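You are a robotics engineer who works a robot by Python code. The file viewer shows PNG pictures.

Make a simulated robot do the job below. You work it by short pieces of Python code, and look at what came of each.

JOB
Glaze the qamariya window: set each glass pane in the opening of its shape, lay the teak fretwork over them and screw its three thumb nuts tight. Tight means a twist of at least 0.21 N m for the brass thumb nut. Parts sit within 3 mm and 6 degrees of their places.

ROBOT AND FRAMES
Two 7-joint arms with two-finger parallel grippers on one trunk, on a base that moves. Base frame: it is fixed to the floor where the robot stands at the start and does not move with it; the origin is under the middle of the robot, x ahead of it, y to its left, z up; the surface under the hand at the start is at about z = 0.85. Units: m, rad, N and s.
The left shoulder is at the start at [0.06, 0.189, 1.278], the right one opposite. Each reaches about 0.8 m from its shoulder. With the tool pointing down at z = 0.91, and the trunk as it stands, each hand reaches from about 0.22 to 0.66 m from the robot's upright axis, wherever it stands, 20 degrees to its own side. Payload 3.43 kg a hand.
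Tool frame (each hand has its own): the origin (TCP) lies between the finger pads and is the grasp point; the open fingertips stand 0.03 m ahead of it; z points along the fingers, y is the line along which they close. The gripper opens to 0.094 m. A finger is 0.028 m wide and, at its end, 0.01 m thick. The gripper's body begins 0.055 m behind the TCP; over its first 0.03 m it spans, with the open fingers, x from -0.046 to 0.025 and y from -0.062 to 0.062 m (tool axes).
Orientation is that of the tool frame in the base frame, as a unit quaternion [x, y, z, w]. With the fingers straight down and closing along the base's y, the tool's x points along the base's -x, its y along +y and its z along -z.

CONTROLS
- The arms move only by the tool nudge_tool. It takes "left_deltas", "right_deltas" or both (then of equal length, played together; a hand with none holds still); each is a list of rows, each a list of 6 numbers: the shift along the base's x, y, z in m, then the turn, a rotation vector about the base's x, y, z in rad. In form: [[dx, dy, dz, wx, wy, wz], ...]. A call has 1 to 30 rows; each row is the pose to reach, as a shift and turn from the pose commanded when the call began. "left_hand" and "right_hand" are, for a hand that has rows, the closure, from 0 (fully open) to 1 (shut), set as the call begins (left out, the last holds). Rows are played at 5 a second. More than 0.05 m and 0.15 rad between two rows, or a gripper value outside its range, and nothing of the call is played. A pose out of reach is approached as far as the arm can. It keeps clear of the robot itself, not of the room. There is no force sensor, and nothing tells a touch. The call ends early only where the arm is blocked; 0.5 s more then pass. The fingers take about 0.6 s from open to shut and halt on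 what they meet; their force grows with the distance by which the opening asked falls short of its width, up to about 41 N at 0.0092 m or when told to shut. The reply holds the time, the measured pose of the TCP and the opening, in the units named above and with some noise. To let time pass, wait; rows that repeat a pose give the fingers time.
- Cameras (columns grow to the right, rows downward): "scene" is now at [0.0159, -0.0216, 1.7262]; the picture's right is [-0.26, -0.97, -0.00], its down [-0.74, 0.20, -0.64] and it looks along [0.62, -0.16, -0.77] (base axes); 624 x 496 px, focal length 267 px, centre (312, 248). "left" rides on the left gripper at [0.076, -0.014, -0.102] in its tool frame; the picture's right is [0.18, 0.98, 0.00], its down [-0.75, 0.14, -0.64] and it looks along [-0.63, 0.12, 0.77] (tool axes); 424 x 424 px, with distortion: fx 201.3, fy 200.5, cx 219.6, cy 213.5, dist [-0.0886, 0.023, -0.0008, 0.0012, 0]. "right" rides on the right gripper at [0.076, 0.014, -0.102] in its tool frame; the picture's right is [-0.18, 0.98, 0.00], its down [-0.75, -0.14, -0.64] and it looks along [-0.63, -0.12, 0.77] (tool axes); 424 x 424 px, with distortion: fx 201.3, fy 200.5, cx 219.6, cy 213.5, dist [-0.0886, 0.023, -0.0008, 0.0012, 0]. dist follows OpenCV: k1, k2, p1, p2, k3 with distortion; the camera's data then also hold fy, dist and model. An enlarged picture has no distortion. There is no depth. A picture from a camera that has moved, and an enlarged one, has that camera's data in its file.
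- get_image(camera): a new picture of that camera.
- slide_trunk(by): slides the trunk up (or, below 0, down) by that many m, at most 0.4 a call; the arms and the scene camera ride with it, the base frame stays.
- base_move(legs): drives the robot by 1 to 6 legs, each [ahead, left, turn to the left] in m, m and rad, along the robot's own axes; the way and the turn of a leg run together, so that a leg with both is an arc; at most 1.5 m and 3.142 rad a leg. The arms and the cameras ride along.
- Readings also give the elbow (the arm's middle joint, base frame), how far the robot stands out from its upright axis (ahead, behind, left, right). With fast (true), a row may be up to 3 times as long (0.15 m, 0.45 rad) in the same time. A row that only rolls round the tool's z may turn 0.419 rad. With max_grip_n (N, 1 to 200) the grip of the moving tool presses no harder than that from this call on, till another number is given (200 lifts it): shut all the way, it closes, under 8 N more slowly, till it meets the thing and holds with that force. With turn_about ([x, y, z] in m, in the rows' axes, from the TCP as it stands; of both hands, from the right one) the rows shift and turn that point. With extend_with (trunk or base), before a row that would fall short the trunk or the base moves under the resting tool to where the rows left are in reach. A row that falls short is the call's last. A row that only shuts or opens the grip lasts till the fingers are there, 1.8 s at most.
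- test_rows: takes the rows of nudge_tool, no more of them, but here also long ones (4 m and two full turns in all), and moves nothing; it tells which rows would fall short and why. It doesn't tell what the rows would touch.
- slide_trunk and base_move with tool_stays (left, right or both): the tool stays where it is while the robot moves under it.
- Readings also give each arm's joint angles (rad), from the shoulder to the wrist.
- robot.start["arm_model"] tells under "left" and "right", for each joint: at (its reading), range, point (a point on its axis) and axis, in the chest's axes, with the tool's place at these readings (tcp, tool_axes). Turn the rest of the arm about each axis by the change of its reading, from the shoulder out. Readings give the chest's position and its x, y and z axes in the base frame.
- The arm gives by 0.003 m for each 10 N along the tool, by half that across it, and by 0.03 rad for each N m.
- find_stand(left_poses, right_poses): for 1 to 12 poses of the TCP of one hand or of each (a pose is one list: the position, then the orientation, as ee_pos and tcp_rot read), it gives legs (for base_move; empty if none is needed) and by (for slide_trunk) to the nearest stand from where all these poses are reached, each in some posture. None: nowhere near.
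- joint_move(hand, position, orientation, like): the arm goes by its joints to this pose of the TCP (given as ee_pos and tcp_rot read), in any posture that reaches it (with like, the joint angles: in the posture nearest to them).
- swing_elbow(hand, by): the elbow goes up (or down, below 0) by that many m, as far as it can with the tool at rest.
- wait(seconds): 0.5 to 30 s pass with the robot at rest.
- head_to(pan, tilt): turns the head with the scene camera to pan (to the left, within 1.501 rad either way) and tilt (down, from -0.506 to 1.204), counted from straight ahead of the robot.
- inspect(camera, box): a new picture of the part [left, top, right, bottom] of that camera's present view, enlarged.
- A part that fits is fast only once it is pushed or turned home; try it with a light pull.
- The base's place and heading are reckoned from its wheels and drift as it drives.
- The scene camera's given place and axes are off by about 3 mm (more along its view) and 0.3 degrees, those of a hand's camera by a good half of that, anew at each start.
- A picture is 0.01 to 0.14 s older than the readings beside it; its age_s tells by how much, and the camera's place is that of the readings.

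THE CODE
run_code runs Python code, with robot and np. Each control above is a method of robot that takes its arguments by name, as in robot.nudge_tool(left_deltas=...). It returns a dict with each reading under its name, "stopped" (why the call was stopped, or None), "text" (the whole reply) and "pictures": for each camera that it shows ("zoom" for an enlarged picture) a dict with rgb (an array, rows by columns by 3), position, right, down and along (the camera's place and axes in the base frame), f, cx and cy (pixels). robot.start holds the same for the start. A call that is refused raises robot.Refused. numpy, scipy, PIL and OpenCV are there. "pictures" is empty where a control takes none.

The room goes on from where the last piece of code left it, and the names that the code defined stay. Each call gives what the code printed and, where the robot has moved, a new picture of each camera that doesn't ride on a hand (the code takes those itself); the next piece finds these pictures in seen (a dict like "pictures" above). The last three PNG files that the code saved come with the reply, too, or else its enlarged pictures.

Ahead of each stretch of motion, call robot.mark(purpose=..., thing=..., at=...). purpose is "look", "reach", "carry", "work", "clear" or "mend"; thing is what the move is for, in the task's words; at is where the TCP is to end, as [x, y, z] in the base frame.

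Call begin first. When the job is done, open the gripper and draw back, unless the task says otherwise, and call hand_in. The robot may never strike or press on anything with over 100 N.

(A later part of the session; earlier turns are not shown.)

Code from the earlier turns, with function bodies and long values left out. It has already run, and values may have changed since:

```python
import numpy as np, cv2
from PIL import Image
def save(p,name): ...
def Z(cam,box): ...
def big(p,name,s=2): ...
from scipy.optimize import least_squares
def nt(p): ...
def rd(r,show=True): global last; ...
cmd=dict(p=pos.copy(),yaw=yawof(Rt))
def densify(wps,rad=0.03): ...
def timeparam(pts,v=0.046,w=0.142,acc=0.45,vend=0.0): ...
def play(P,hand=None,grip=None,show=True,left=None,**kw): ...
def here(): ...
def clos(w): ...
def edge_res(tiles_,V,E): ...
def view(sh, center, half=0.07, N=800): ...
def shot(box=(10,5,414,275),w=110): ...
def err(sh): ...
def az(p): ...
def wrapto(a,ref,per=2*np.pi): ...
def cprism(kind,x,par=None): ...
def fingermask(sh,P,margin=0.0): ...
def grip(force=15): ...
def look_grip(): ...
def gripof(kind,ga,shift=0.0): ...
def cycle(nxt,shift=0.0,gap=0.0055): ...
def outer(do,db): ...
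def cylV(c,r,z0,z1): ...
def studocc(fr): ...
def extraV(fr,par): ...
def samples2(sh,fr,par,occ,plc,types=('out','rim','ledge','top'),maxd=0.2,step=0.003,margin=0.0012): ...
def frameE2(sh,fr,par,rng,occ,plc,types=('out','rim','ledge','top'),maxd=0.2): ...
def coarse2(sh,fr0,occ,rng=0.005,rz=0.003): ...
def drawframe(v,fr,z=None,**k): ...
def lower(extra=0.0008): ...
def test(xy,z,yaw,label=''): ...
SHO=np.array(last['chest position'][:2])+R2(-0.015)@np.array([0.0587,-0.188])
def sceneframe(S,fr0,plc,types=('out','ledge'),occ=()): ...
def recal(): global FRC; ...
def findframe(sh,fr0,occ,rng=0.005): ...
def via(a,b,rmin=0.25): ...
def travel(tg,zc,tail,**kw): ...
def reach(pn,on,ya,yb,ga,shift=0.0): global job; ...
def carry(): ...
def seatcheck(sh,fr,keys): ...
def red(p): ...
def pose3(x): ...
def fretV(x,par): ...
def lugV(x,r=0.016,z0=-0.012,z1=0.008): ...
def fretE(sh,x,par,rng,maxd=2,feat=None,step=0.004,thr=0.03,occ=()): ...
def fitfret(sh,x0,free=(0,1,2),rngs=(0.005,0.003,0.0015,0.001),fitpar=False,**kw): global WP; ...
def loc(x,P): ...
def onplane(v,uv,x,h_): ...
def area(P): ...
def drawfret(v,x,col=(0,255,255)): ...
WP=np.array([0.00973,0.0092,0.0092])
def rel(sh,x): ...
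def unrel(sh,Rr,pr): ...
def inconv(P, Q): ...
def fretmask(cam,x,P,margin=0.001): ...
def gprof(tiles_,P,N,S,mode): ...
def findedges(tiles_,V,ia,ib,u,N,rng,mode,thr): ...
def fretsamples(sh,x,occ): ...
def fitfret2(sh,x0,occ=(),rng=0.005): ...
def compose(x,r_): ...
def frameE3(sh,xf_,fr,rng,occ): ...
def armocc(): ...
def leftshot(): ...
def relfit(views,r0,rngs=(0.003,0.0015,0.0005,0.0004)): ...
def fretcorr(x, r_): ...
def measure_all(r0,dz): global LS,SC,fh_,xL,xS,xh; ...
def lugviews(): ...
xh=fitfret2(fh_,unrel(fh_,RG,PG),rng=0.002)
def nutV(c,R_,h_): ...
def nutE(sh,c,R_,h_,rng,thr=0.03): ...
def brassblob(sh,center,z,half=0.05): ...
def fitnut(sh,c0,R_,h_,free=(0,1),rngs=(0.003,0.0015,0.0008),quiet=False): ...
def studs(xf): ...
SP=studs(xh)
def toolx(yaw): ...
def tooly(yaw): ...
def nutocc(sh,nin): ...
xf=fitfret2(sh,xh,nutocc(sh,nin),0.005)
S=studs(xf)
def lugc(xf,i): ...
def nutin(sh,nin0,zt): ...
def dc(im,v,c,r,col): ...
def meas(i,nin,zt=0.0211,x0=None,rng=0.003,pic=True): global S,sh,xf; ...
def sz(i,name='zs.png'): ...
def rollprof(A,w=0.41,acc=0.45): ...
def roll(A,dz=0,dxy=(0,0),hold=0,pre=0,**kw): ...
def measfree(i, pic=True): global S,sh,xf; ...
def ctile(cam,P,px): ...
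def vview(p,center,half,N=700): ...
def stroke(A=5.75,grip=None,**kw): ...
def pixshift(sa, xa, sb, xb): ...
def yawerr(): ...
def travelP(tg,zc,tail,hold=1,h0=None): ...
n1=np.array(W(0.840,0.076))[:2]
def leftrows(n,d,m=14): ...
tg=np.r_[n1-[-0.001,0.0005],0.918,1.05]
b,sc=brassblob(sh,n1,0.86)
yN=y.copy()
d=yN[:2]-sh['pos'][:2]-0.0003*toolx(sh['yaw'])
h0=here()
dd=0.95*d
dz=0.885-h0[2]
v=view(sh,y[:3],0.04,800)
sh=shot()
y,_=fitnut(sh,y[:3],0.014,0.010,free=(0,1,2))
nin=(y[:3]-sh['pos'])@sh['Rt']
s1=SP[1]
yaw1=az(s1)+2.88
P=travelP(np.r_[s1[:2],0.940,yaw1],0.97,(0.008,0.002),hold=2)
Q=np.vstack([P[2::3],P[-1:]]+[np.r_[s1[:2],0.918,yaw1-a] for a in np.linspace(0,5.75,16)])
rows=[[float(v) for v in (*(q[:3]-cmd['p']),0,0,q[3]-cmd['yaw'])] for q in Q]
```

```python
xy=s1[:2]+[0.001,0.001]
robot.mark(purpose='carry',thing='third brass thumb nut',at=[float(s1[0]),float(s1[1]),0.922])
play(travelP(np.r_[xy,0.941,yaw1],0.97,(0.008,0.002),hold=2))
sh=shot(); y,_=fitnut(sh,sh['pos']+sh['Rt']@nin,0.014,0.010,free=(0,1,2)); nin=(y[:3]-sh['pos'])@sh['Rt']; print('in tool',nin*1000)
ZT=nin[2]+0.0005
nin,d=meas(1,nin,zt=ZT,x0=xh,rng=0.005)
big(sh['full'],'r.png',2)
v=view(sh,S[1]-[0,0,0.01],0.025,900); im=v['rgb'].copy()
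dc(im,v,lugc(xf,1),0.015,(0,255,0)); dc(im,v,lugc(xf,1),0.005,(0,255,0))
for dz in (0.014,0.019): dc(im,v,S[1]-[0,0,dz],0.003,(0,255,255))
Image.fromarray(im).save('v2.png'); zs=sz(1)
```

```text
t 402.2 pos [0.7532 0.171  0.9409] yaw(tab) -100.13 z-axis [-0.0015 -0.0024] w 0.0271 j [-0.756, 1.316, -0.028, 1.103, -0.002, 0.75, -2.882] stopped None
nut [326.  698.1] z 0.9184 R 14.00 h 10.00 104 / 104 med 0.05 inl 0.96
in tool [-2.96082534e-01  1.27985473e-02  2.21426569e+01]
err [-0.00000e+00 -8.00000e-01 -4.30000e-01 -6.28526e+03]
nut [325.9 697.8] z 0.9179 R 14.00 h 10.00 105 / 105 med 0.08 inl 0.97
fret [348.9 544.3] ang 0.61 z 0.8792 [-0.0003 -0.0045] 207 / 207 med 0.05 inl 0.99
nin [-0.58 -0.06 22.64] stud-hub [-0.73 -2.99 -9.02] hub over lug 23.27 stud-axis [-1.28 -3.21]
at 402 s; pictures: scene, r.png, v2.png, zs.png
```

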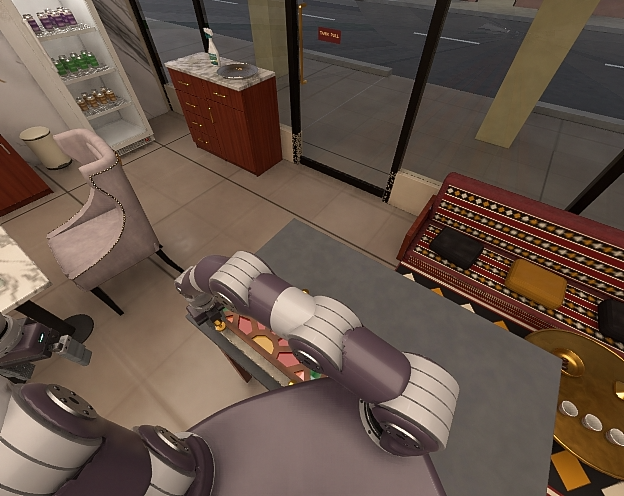

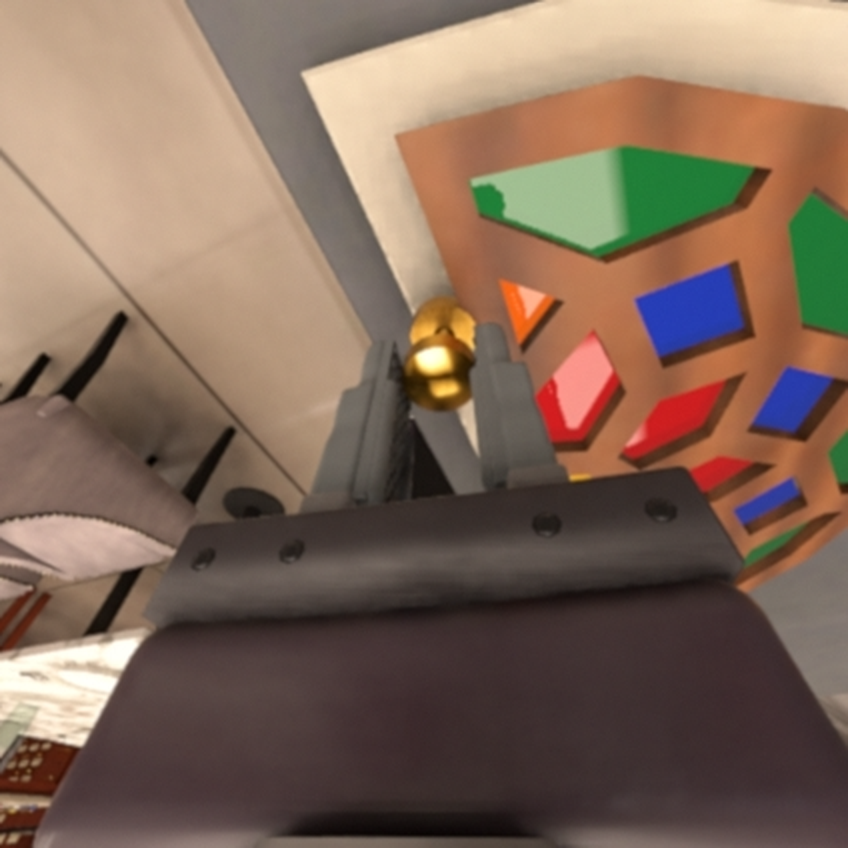

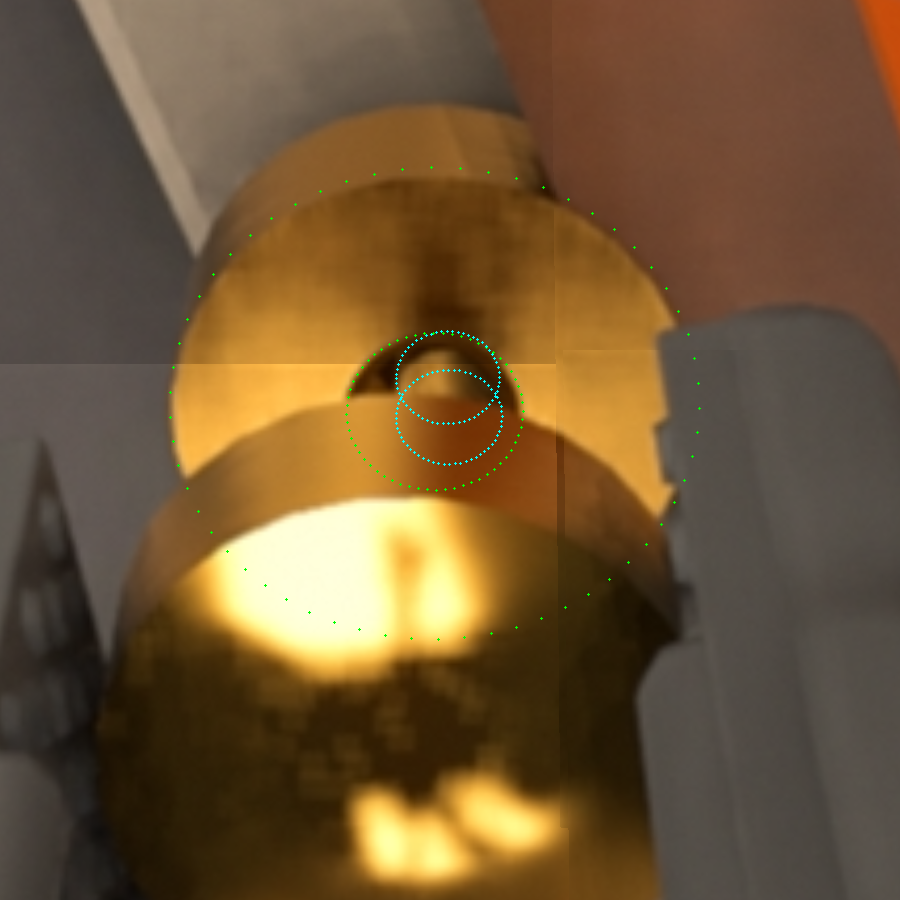

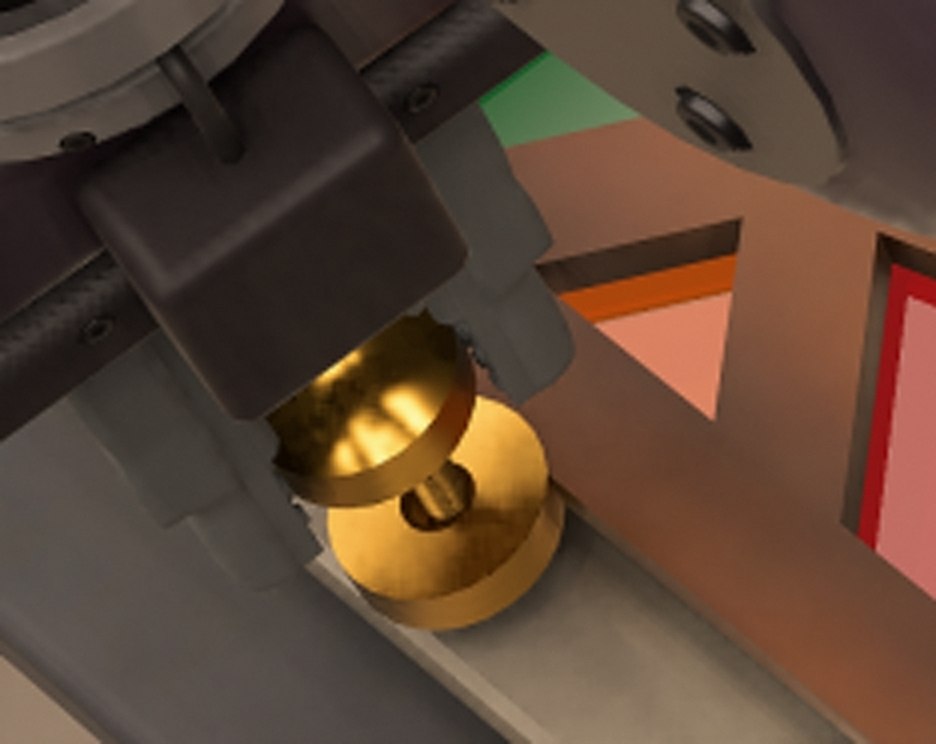

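```python
h0=here(); dd=0.88*d[:2]
P=np.array([h0+[*(dd*0.6),-0.0025,0],h0+[*dd,-0.0052,0],h0+[*dd,-0.0068,0],h0+[*dd,-0.007,0]])
play(P)
nin,d=meas(1,nin,zt=ZT)
```

```text
t 403.1 pos [0.7505 0.1657 0.9337] yaw(tab) -100.13 z-axis [-0.001  -0.0044] w 0.0271 j [-0.754, 1.321, -0.019, 1.108, -0.002, 0.733, -2.883] stopped None
err [-1.13000e+00 -5.00000e-01 -0.00000e+00 -6.28503e+03]
nut [326.6 694.9] z 0.9114 R 14.00 h 10.00 105 / 105 med 0.09 inl 0.96
fret [347.8 545. ] ang 0.64 z 0.8796 [-0.0008 -0.0028] 199 / 201 med 0.04 inl 0.98
nin [-0.56 -0.08 22.64] stud-hub [ 0.94  0.7  -2.3 ] hub over lug 16.55 stud-axis [0.4 0.5]
at 403 s; pictures: scene, v.png
```

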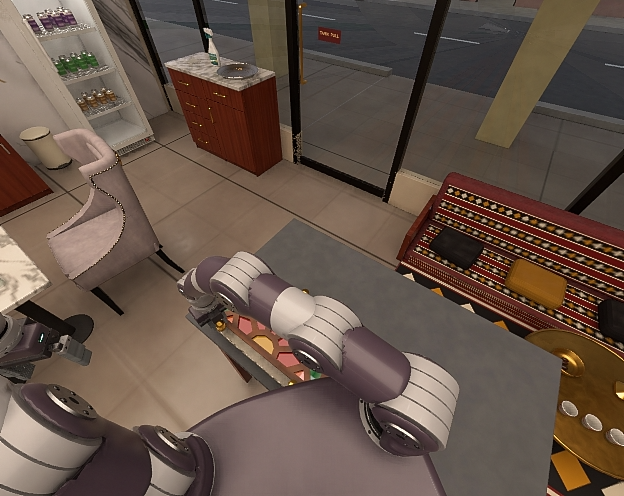

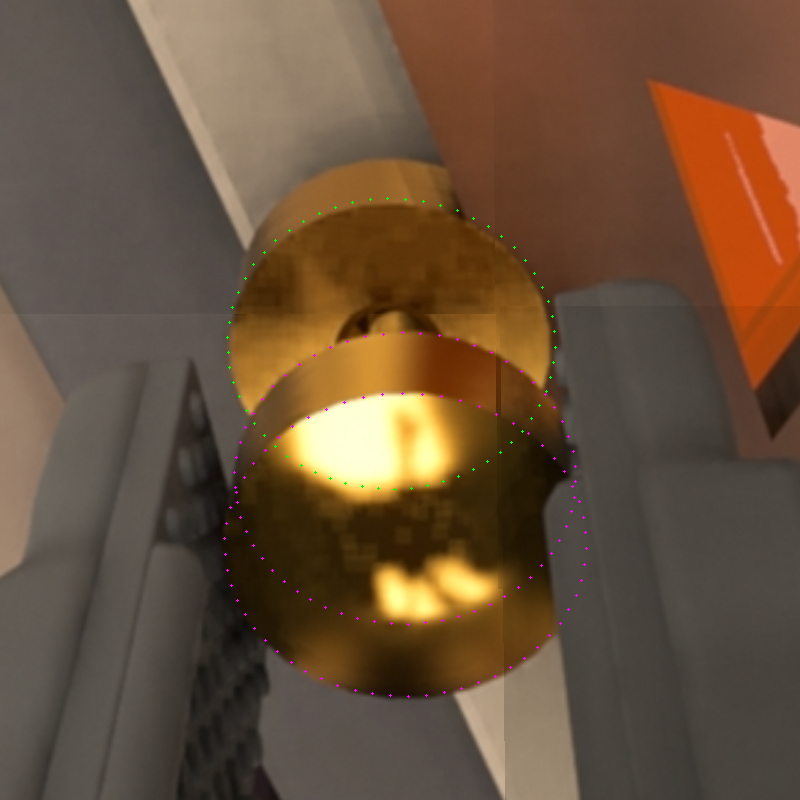

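```python
h0=here(); dd=np.array([0.0007,0.00055])
P=np.array([h0+[*dd,-0.0141*u,0] for u in (0.06,0.25,0.52,0.79,0.95,1.0)])
play(P)
nin,d=meas(1,nin,zt=ZT); zs=sz(1)
```

```text
t 404.4 pos [0.752  0.168  0.9218] yaw(tab) -100.13 z-axis [-0.001  -0.0044] w 0.0271 j [-0.754, 1.363, -0.023, 1.066, -0.002, 0.737, -2.883] stopped None
err [-2.00000e-01  4.20000e-01  2.18000e+00 -6.28626e+03]
nut [326.5 697.3] z 0.8994 R 14.00 h 10.00 104 / 104 med 0.05 inl 0.99
fret [347.5 545.7] ang 0.55 z 0.8797 [-0.0021 -0.0042] 173 / 174 med 0.05 inl 0.98
nin [-0.37 -0.11 22.64] stud-hub [-0.36 -0.24  9.69] hub over lug 4.56 stud-axis [-0.74 -0.32]
at 404 s; pictures: scene, v.png, zs.png
```

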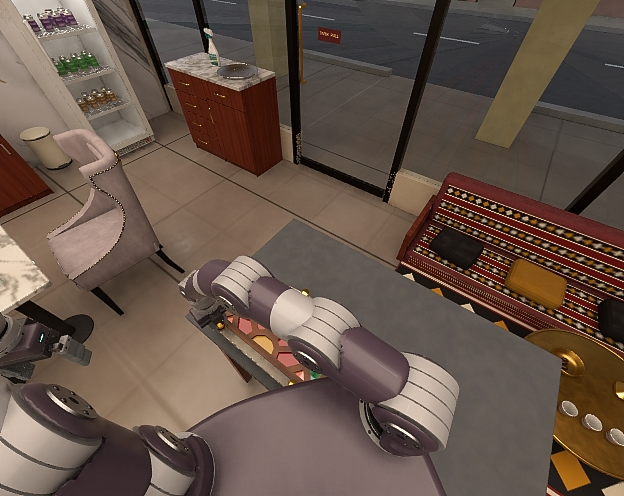

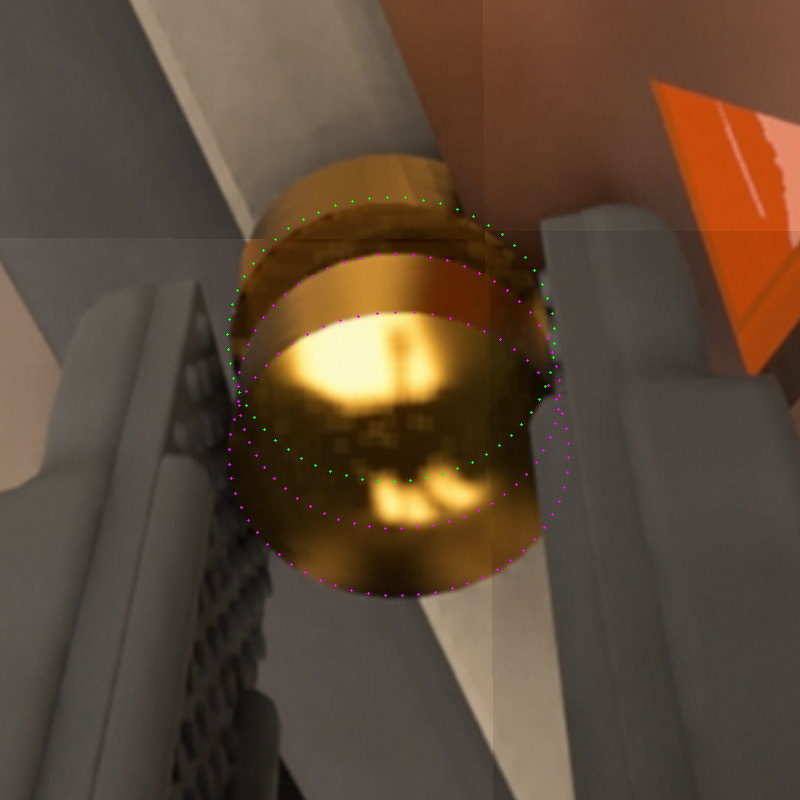

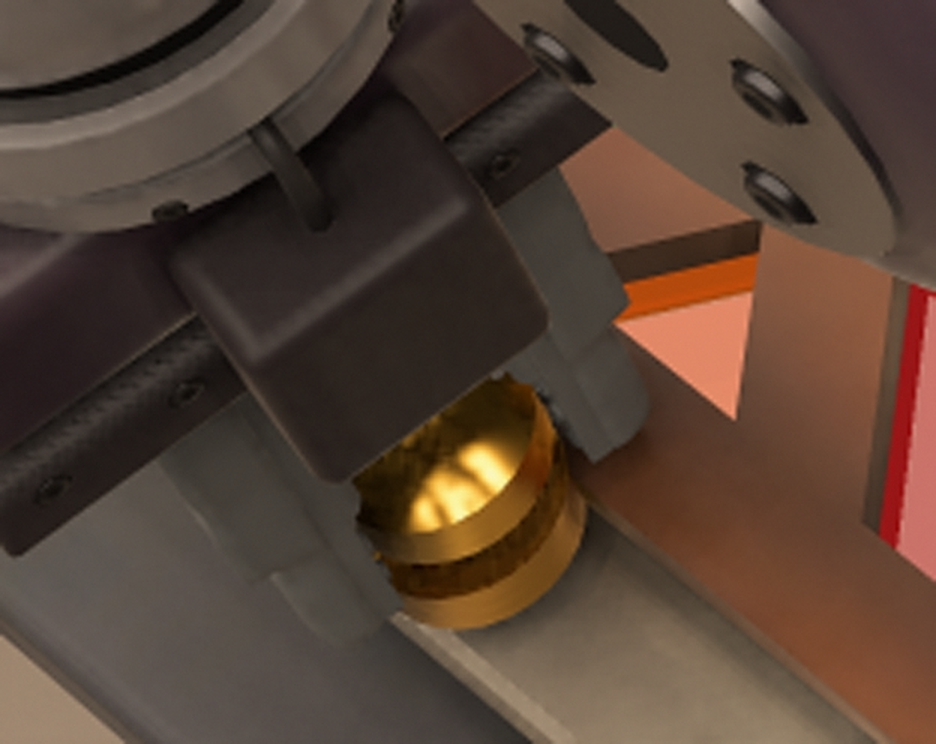

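```python
robot.mark(purpose='work',thing='third brass thumb nut',at=[float(s1[0]),float(s1[1]),0.92])
r=roll(-5.76); TURN=5.76; print(r["right joints allow a turn about the tool's z of"])
y=measfree(1); print('yawerr',yawerr())
```

```text
t 408.2 pos [0.7524 0.1674 0.9212] yaw(tab) -70.03 z-axis [-0.0053 -0.0029] w 0.0266 j [-0.752, 1.319, 0.079, 1.004, 0.002, 0.745, 2.871] stopped None
[0.0, -5.76]
fret [346.3 545.8] ang 0.46 z 0.8817 [-0.0051  0.004 ] 119 / 127 med 0.05 inl 0.97
err [-1.4   0.36  1.13 -1.95] | nut-stud [0.65 0.75] hub over lug 4.52 (on axis 3.02) 99 102 in tool [1.480e+00 2.000e-02 2.081e+01] stud-axis [0.19 0.51]
yawerr 0.5413010047457932
at 408 s; pictures: scene, v.png
```

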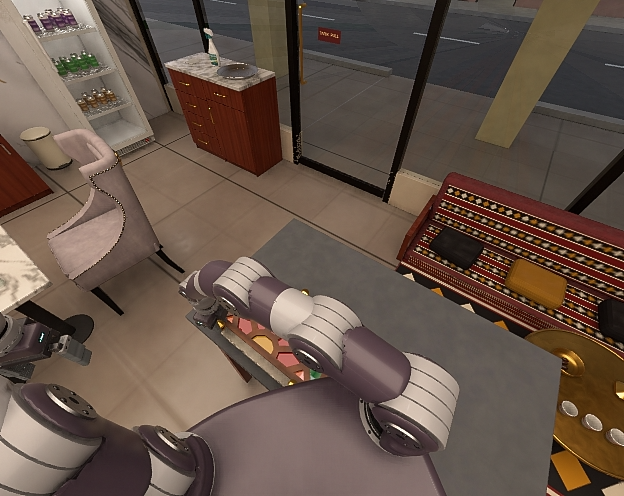

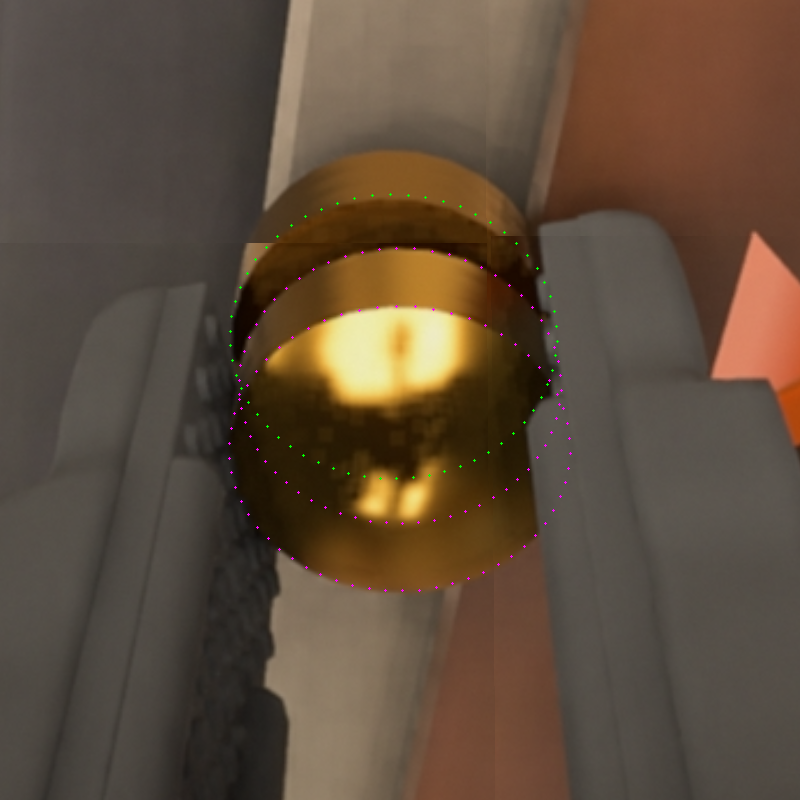

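```python
r=stroke(5.75,grip=24); TURN+=5.75
y=measfree(1); print('yawerr',yawerr(),TURN)
```

```text
t 416.9 pos [0.7516 0.1683 0.9185] yaw(tab) -70.44 z-axis [-0.0035 -0.0019] w 0.0263 j [-0.754, 1.316, 0.094, 0.993, 0.002, 0.74, 2.878] stopped None
fret [345.8 544.6] ang 0.24 z 0.8806 [-0.0035  0.0037] 114 / 123 med 0.06 inl 0.98
err [-1.83  0.28 -1.94 -7.36] | nut-stud [0.57 0.66] hub over lug 3.29 (on axis 2.00) 95 96 in tool [ 0.48  0.02 19.84] stud-axis [-0.26 -0.25]
yawerr -0.9971532152188868 11.51
at 417 s; pictures: scene, v.png
```

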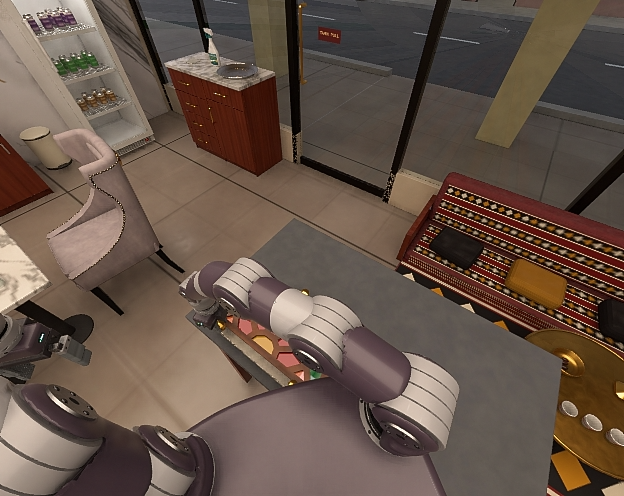

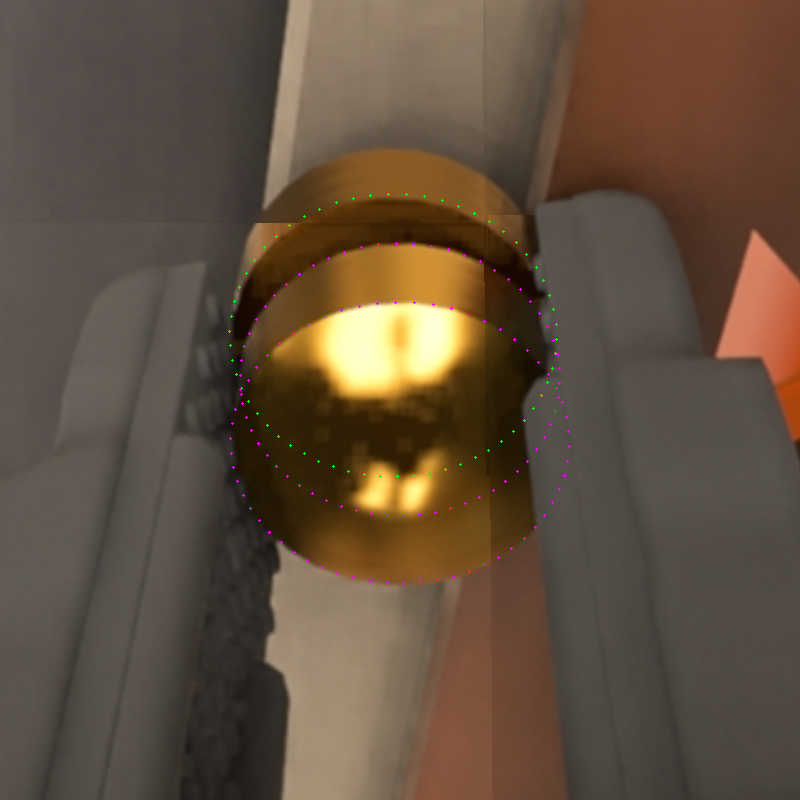

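```python
r=stroke(5.75); TURN+=5.75
y=measfree(1,pic=False); print('yawerr',yawerr(),TURN)
r=stroke(5.75); TURN+=5.75
y=measfree(1); print('yawerr',yawerr(),TURN)
```

```text
t 425.3 pos [0.753  0.1682 0.9185] yaw(tab) -70.19 z-axis [-0.0027  0.0008] w 0.0263 j [-0.752, 1.314, 0.106, 0.981, 0.005, 0.742, 2.871] stopped None
fret [346.4 544.7] ang 0.57 z 0.8804 [-0.0048  0.0023] 114 / 119 med 0.06 inl 0.94
err [-1.77  0.86 -2.47 -4.18] | nut-stud [0.59 0.71] hub over lug 2.57 (on axis 1.20) 93 96 in tool [-1.000e-02 -1.000e-02  2.024e+01] stud-axis [-0.57 -0.71]
yawerr -3.6079758845669763 17.259999999999998
t 434.1 pos [0.7513 0.1672 0.9189] yaw(tab) -70.03 z-axis [-0.0045 -0.0002] w 0.0265 j [-0.754, 1.297, 0.134, 0.969, 0.007, 0.742, 2.869] stopped None
fret [347.7 546.7] ang 0.70 z 0.8810 [-0.002   0.0032] 112 / 119 med 0.06 inl 0.96
err [ 0.19  0.92 -1.39 -1.48] | nut-stud [0.54 0.65] hub over lug 1.48 (on axis 0.20) 98 101 in tool [ 3.300e-01 -1.000e-02  2.155e+01] stud-axis [-0.35 -0.37]
yawerr -3.246482340584571 23.009999999999998
at 434 s; pictures: scene, v.png
```

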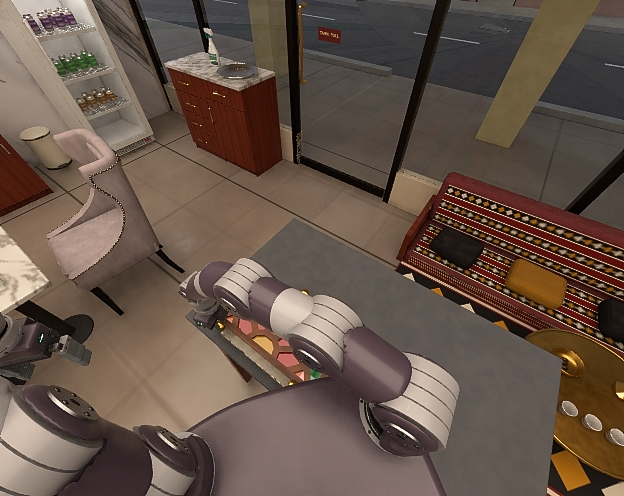

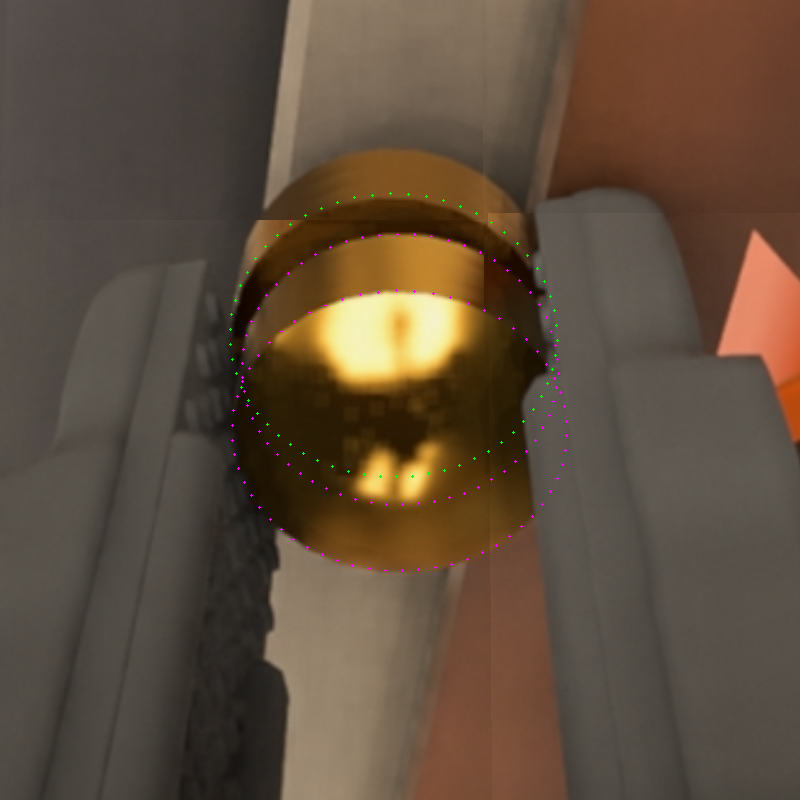

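```python
roll(4.0,pre=1,hand=clos(0.037),show=True); j0=list(last['right_joint angles'])
r=roll(-3.1,pre=1,hand=1.0,grip=32); TURN+=3.1
j1=list(last['right_joint angles']); y=measfree(1); print('yawerr',yawerr(),TURN,np.array(j1)-j0)
```

```text
t 437.4 pos [0.7513 0.169  0.9205] yaw(tab) 159.00 z-axis [-0.0028 -0.0004] w 0.0373 j [-0.756, 1.281, 0.169, 0.942, 0.002, 0.749, -1.124] stopped None
t 440.4 pos [0.7516 0.1686 0.9203] yaw(tab) -17.98 z-axis [-0.0016  0.0012] w 0.0265 j [-0.754, 1.309, 0.101, 0.995, 0.005, 0.737, 1.962] stopped None
fret [344.8 545.4] ang -0.40 z 0.8818 [-0.0236 -0.0011] 37 / 37 med 0.00 inl 1.00
err [-1.73  0.82 -0.18  7.03] | nut-stud [-0.57  0.5 ] hub over lug 2.42 (on axis 1.53) 102 104 in tool [-0.06  0.08 22.87] stud-axis [ 0.66 -0.53]
yawerr 24.480210616274796 26.11 [ 2.000e-03  2.800e-02 -6.800e-02  5.300e-02  3.000e-03 -1.200e-02
  3.086e+00]
at 440 s; pictures: scene, v.png
```

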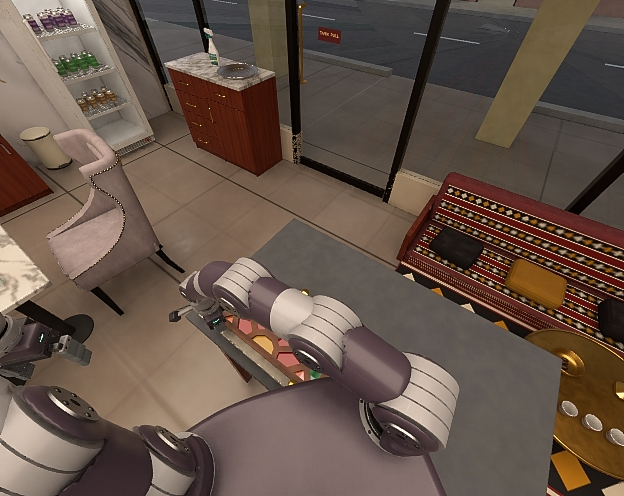

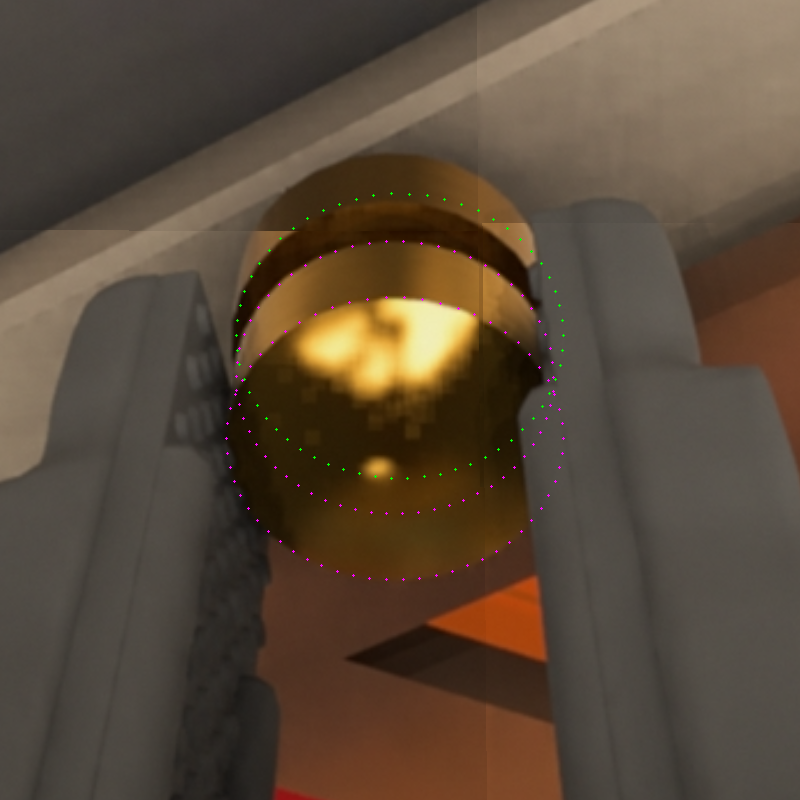

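```python
j0=list(last['right_joint angles'])
r=roll(-0.45,pre=1,hand=1.0,grip=200); TURN+=0.45
j1=list(last['right_joint angles']); xf=xh.copy(); y=measfree(1); print('yawerr',yawerr(),np.array(j1)-j0); zs=sz(1)
```

```text
t 441.7 pos [0.7518 0.169  0.9202] yaw(tab) -44.16 z-axis [ 0.0013 -0.0015] w 0.0268 j [-0.757, 1.306, 0.106, 0.991, -0.002, 0.737, 2.428] stopped None
fret [347.6 545.1] ang 0.69 z 0.8819 [-0.0057  0.004 ] 58 / 58 med 0.00 inl 1.00
err [-1.36  0.95  0.23  1.46] | nut-stud [0.27 0.99] hub over lug 1.57 (on axis 0.01) 100 103 in tool [-0.22  0.06 22.71] stud-axis [-0.24 -1.21]
yawerr -0.03555911654786088 [-0.003 -0.003  0.005 -0.004 -0.007  0.     0.466]
at 442 s; pictures: scene, v.png, zs.png
```

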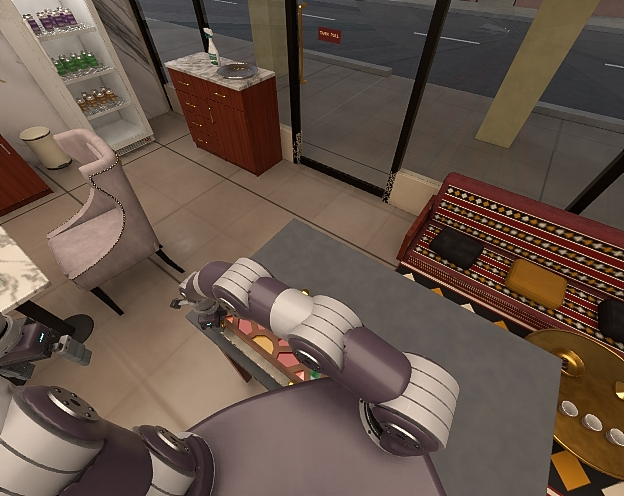

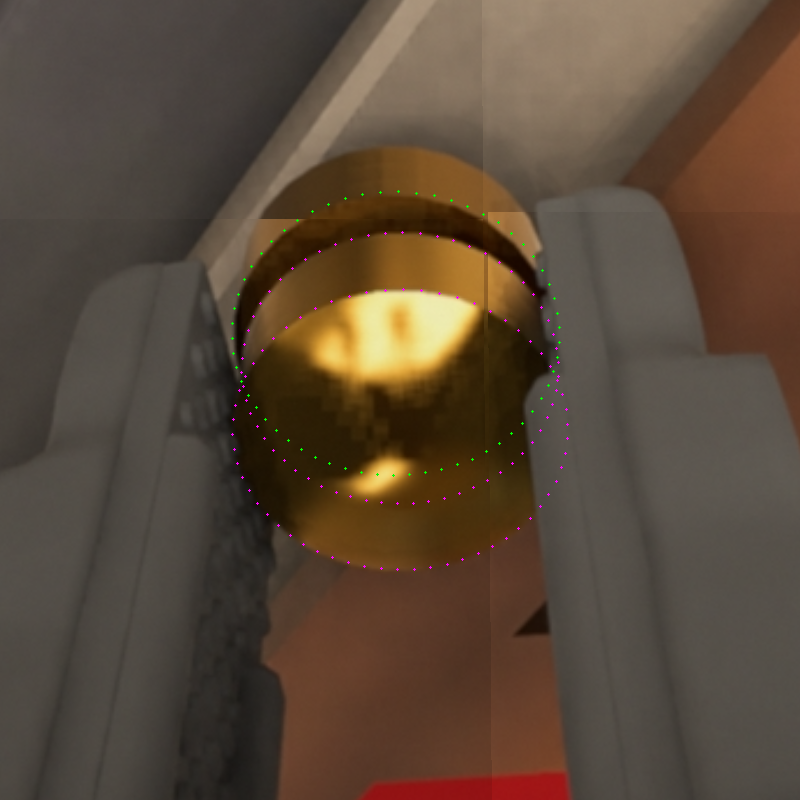

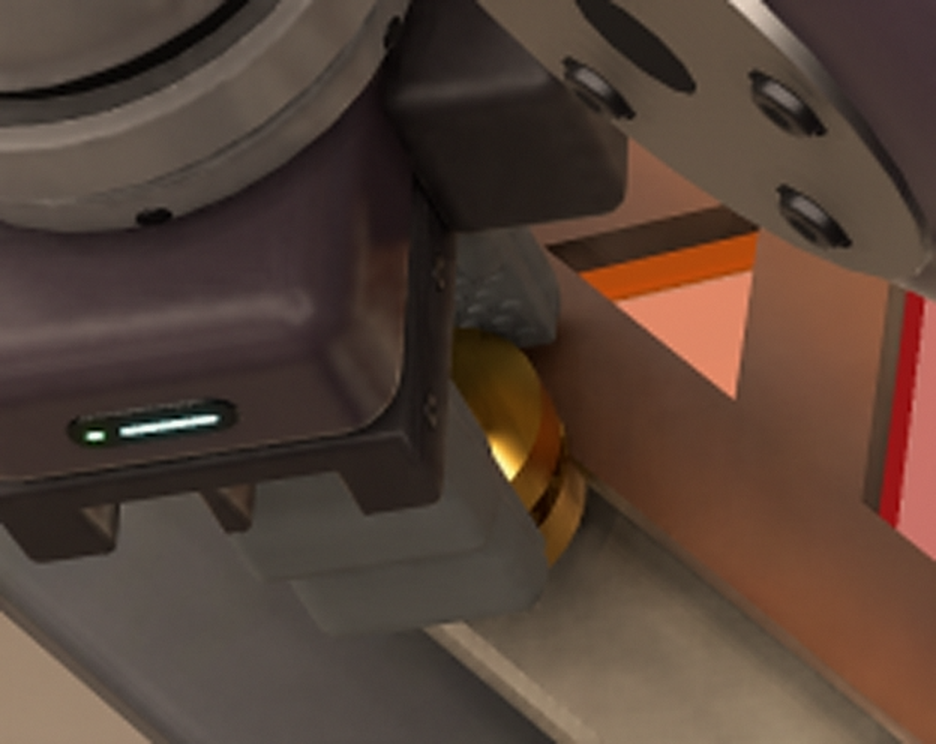

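```python
def edgeyaw(sh,xf):
    # direction of the window's long straight edges, in the tool frame: 4-dof fit with the tilt held
    V,ia,ib,u,P,N=fretsamples(sh,xf,[cylV(S[1],0.017,0.88,0.905)]); E=findedges(sh['tiles'],V,ia,ib,u,N,0.0012,'mag',0.05)
    s=least_squares(lambda q:edge_res(sh['tiles'],fretV(np.r_[q[:3],xf[3],0,0],WP),E),xf[:3],loss='cauchy',f_scale=0.15,x_scale=np.array([1,1,10])*1e-3)
    return wrapto(sh['yaw']-s.x[2],0),len(s.fun),np.median(abs(s.fun))
shA=sh; xA=xf.copy(); a0=edgeyaw(sh,xf); j0=list(last['right_joint angles']); w0=last['right_width']
h0=here(); play(np.array([h0+[0,0,0,-a] for a in (0.015,0.03,0.045,0.06)]))
j1=list(last['right_joint angles']); y=measfree(1); a1=edgeyaw(sh,xf)
print(a0,a1,'camera turn %.4f'%(a1[0]-a0[0]),'encoder turn %.4f'%(sh['yaw']-shA['yaw']),np.array(j1)-j0,w0,last['right_width'])
```

```text
t 443.6 pos [0.752  0.1691 0.9202] yaw(tab) -47.81 z-axis [0.0018 0.0041] w 0.0262 j [-0.754, 1.306, 0.108, 0.99, 0.003, 0.733, 2.484] stopped None
fret [348.4 545. ] ang 0.85 z 0.8815 [-0.0074  0.0045] 64 / 64 med 0.01 inl 1.00
err [-1.24  0.81 -0.54  0.21] | nut-stud [0.33 0.95] hub over lug 1.37 (on axis -0.17) 101 102 in tool [-0.5   0.07 22.75] stud-axis [-0.35 -1.46]
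(np.float64(-0.7850819668402349), 58, np.float64(0.0493382761412766)) (np.float64(-0.8494926993485126), 64, np.float64(0.10266886720586352)) camera turn -0.0644 encoder turn -0.0612 [ 0.003  0.     0.002 -0.001  0.005 -0.004  0.056] 0.0268 0.0262
at 444 s; pictures: scene, v.png
```

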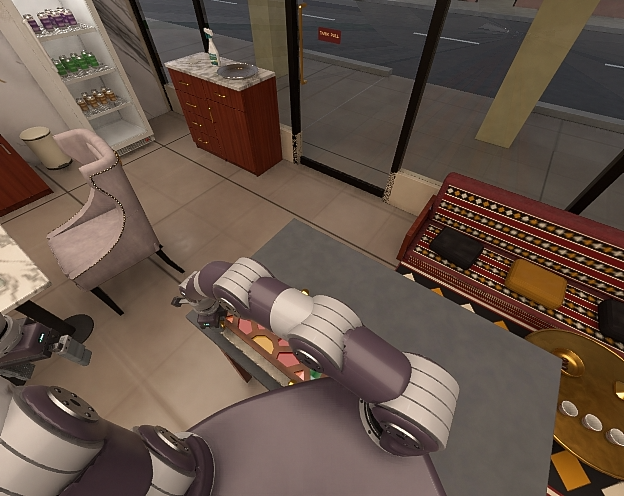

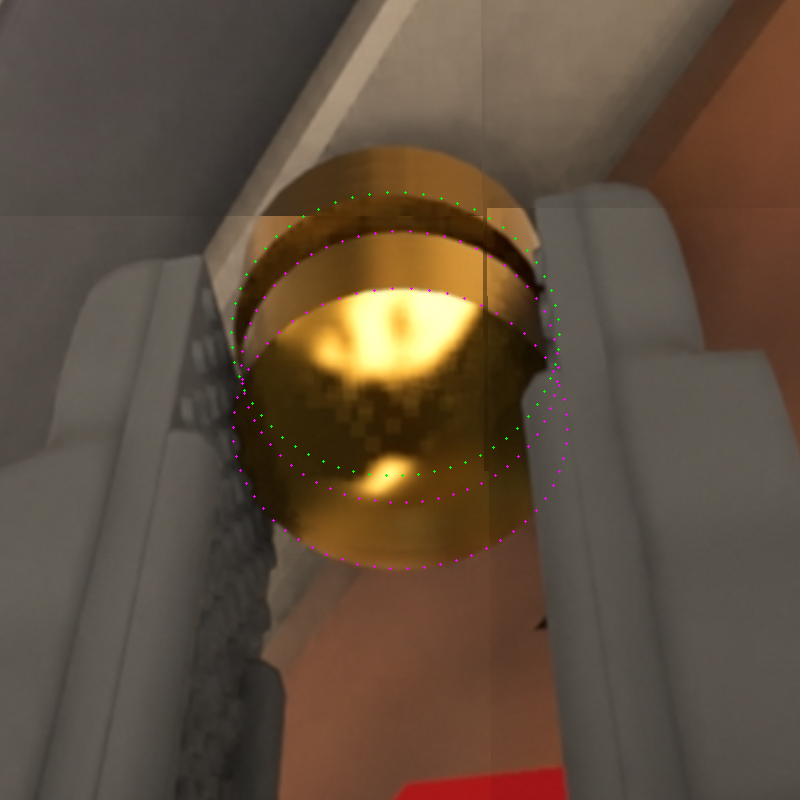

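```python
shA=sh; a0=edgeyaw(sh,xf); j0=list(last['right_joint angles']); w0=last['right_width']
h0=here(); play(np.array([h0+[0,0,0,-a] for a in (0.025,0.05,0.075,0.1)]))
j1=list(last['right_joint angles']); y=measfree(1); a1=edgeyaw(sh,xf)
print(a0,a1,'camera turn %.4f'%(a1[0]-a0[0]),'encoder turn %.4f'%(sh['yaw']-shA['yaw']),np.array(j1)-j0,w0,last['right_width'])
```

```text
t 444.6 pos [0.752  0.1686 0.9202] yaw(tab) -53.04 z-axis [-0.004  0.002] w 0.0265 j [-0.754, 1.307, 0.106, 0.986, 0.005, 0.74, 2.573] stopped None
fret [346.6 545.4] ang 0.46 z 0.8815 [-0.0054  0.0045] 77 / 78 med 0.01 inl 1.00
err [-1.19  1.07 -0.28  6.34] | nut-stud [0.41 0.96] hub over lug 1.38 (on axis -0.21) 102 104 in tool [ 0.13  0.06 22.78] stud-axis [-0.3  -0.85]
(np.float64(-0.8494926993485126), 64, np.float64(0.10266886720586352)) (np.float64(-0.9357669678450966), 77, np.float64(0.10935581469904354)) camera turn -0.0863 encoder turn -0.0939 [ 0.     0.001 -0.002 -0.004  0.002  0.007  0.089] 0.0262 0.0265
at 445 s; pictures: scene, v.png
```

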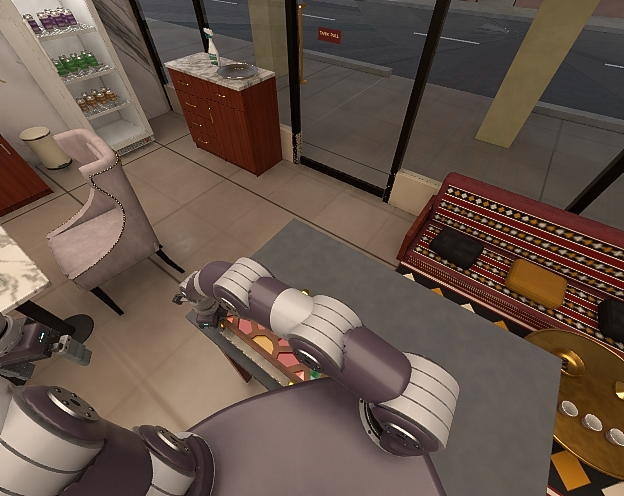

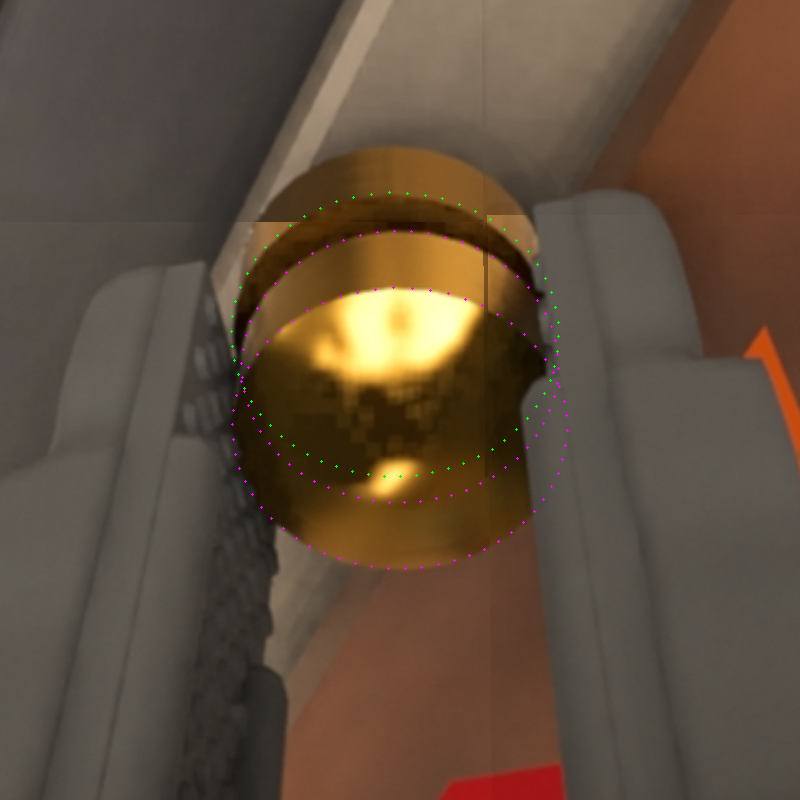

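```python
h0=here(); tg=np.array([0.62,-0.25,1.12,0.2])
robot.mark(purpose='clear',thing='third brass thumb nut',at=[float(v) for v in tg[:3]])
P=timeparam(densify([h0,h0+[0,0,0.07,0],tg],0.04),0.046,0.142); P=np.vstack([h0,P]); print(len(P),np.round(P[:4]-h0,3))
rows=[[float(v) for v in (*(q[:3]-cmd['p']),0,0,q[3]-cmd['yaw'])] for q in P]
t=robot.test_rows(right_deltas=rows)['text']; print(t[:200]); assert 'every row is in reach' in t
play(P,hand=0.0)
p=robot.get_image(camera='right')['pictures']['right']; big(p,'r.png',2)
z=Z('scene',[190,268,350,395]); big(z,'z.png',2)
big(robot.get_image(camera='scene')['pictures']['scene'],'s.png',2)
```

```text
19 [[ 0.     0.     0.     0.   ]
 [ 0.     0.     0.014  0.   ]
 [-0.    -0.001  0.048  0.007]
 [-0.008 -0.026  0.077  0.127]]
every row is in reach
t 449.3 pos [ 0.6201 -0.2465  1.121 ] yaw(tab) 63.92 z-axis [-0.002  -0.0002] w 0.0936 j [0.227, 0.093, 0.389, 2.231, 0.002, 0.433, -0.447] stopped None
at 449 s; pictures: scene, r.png, z.png, s.png
```

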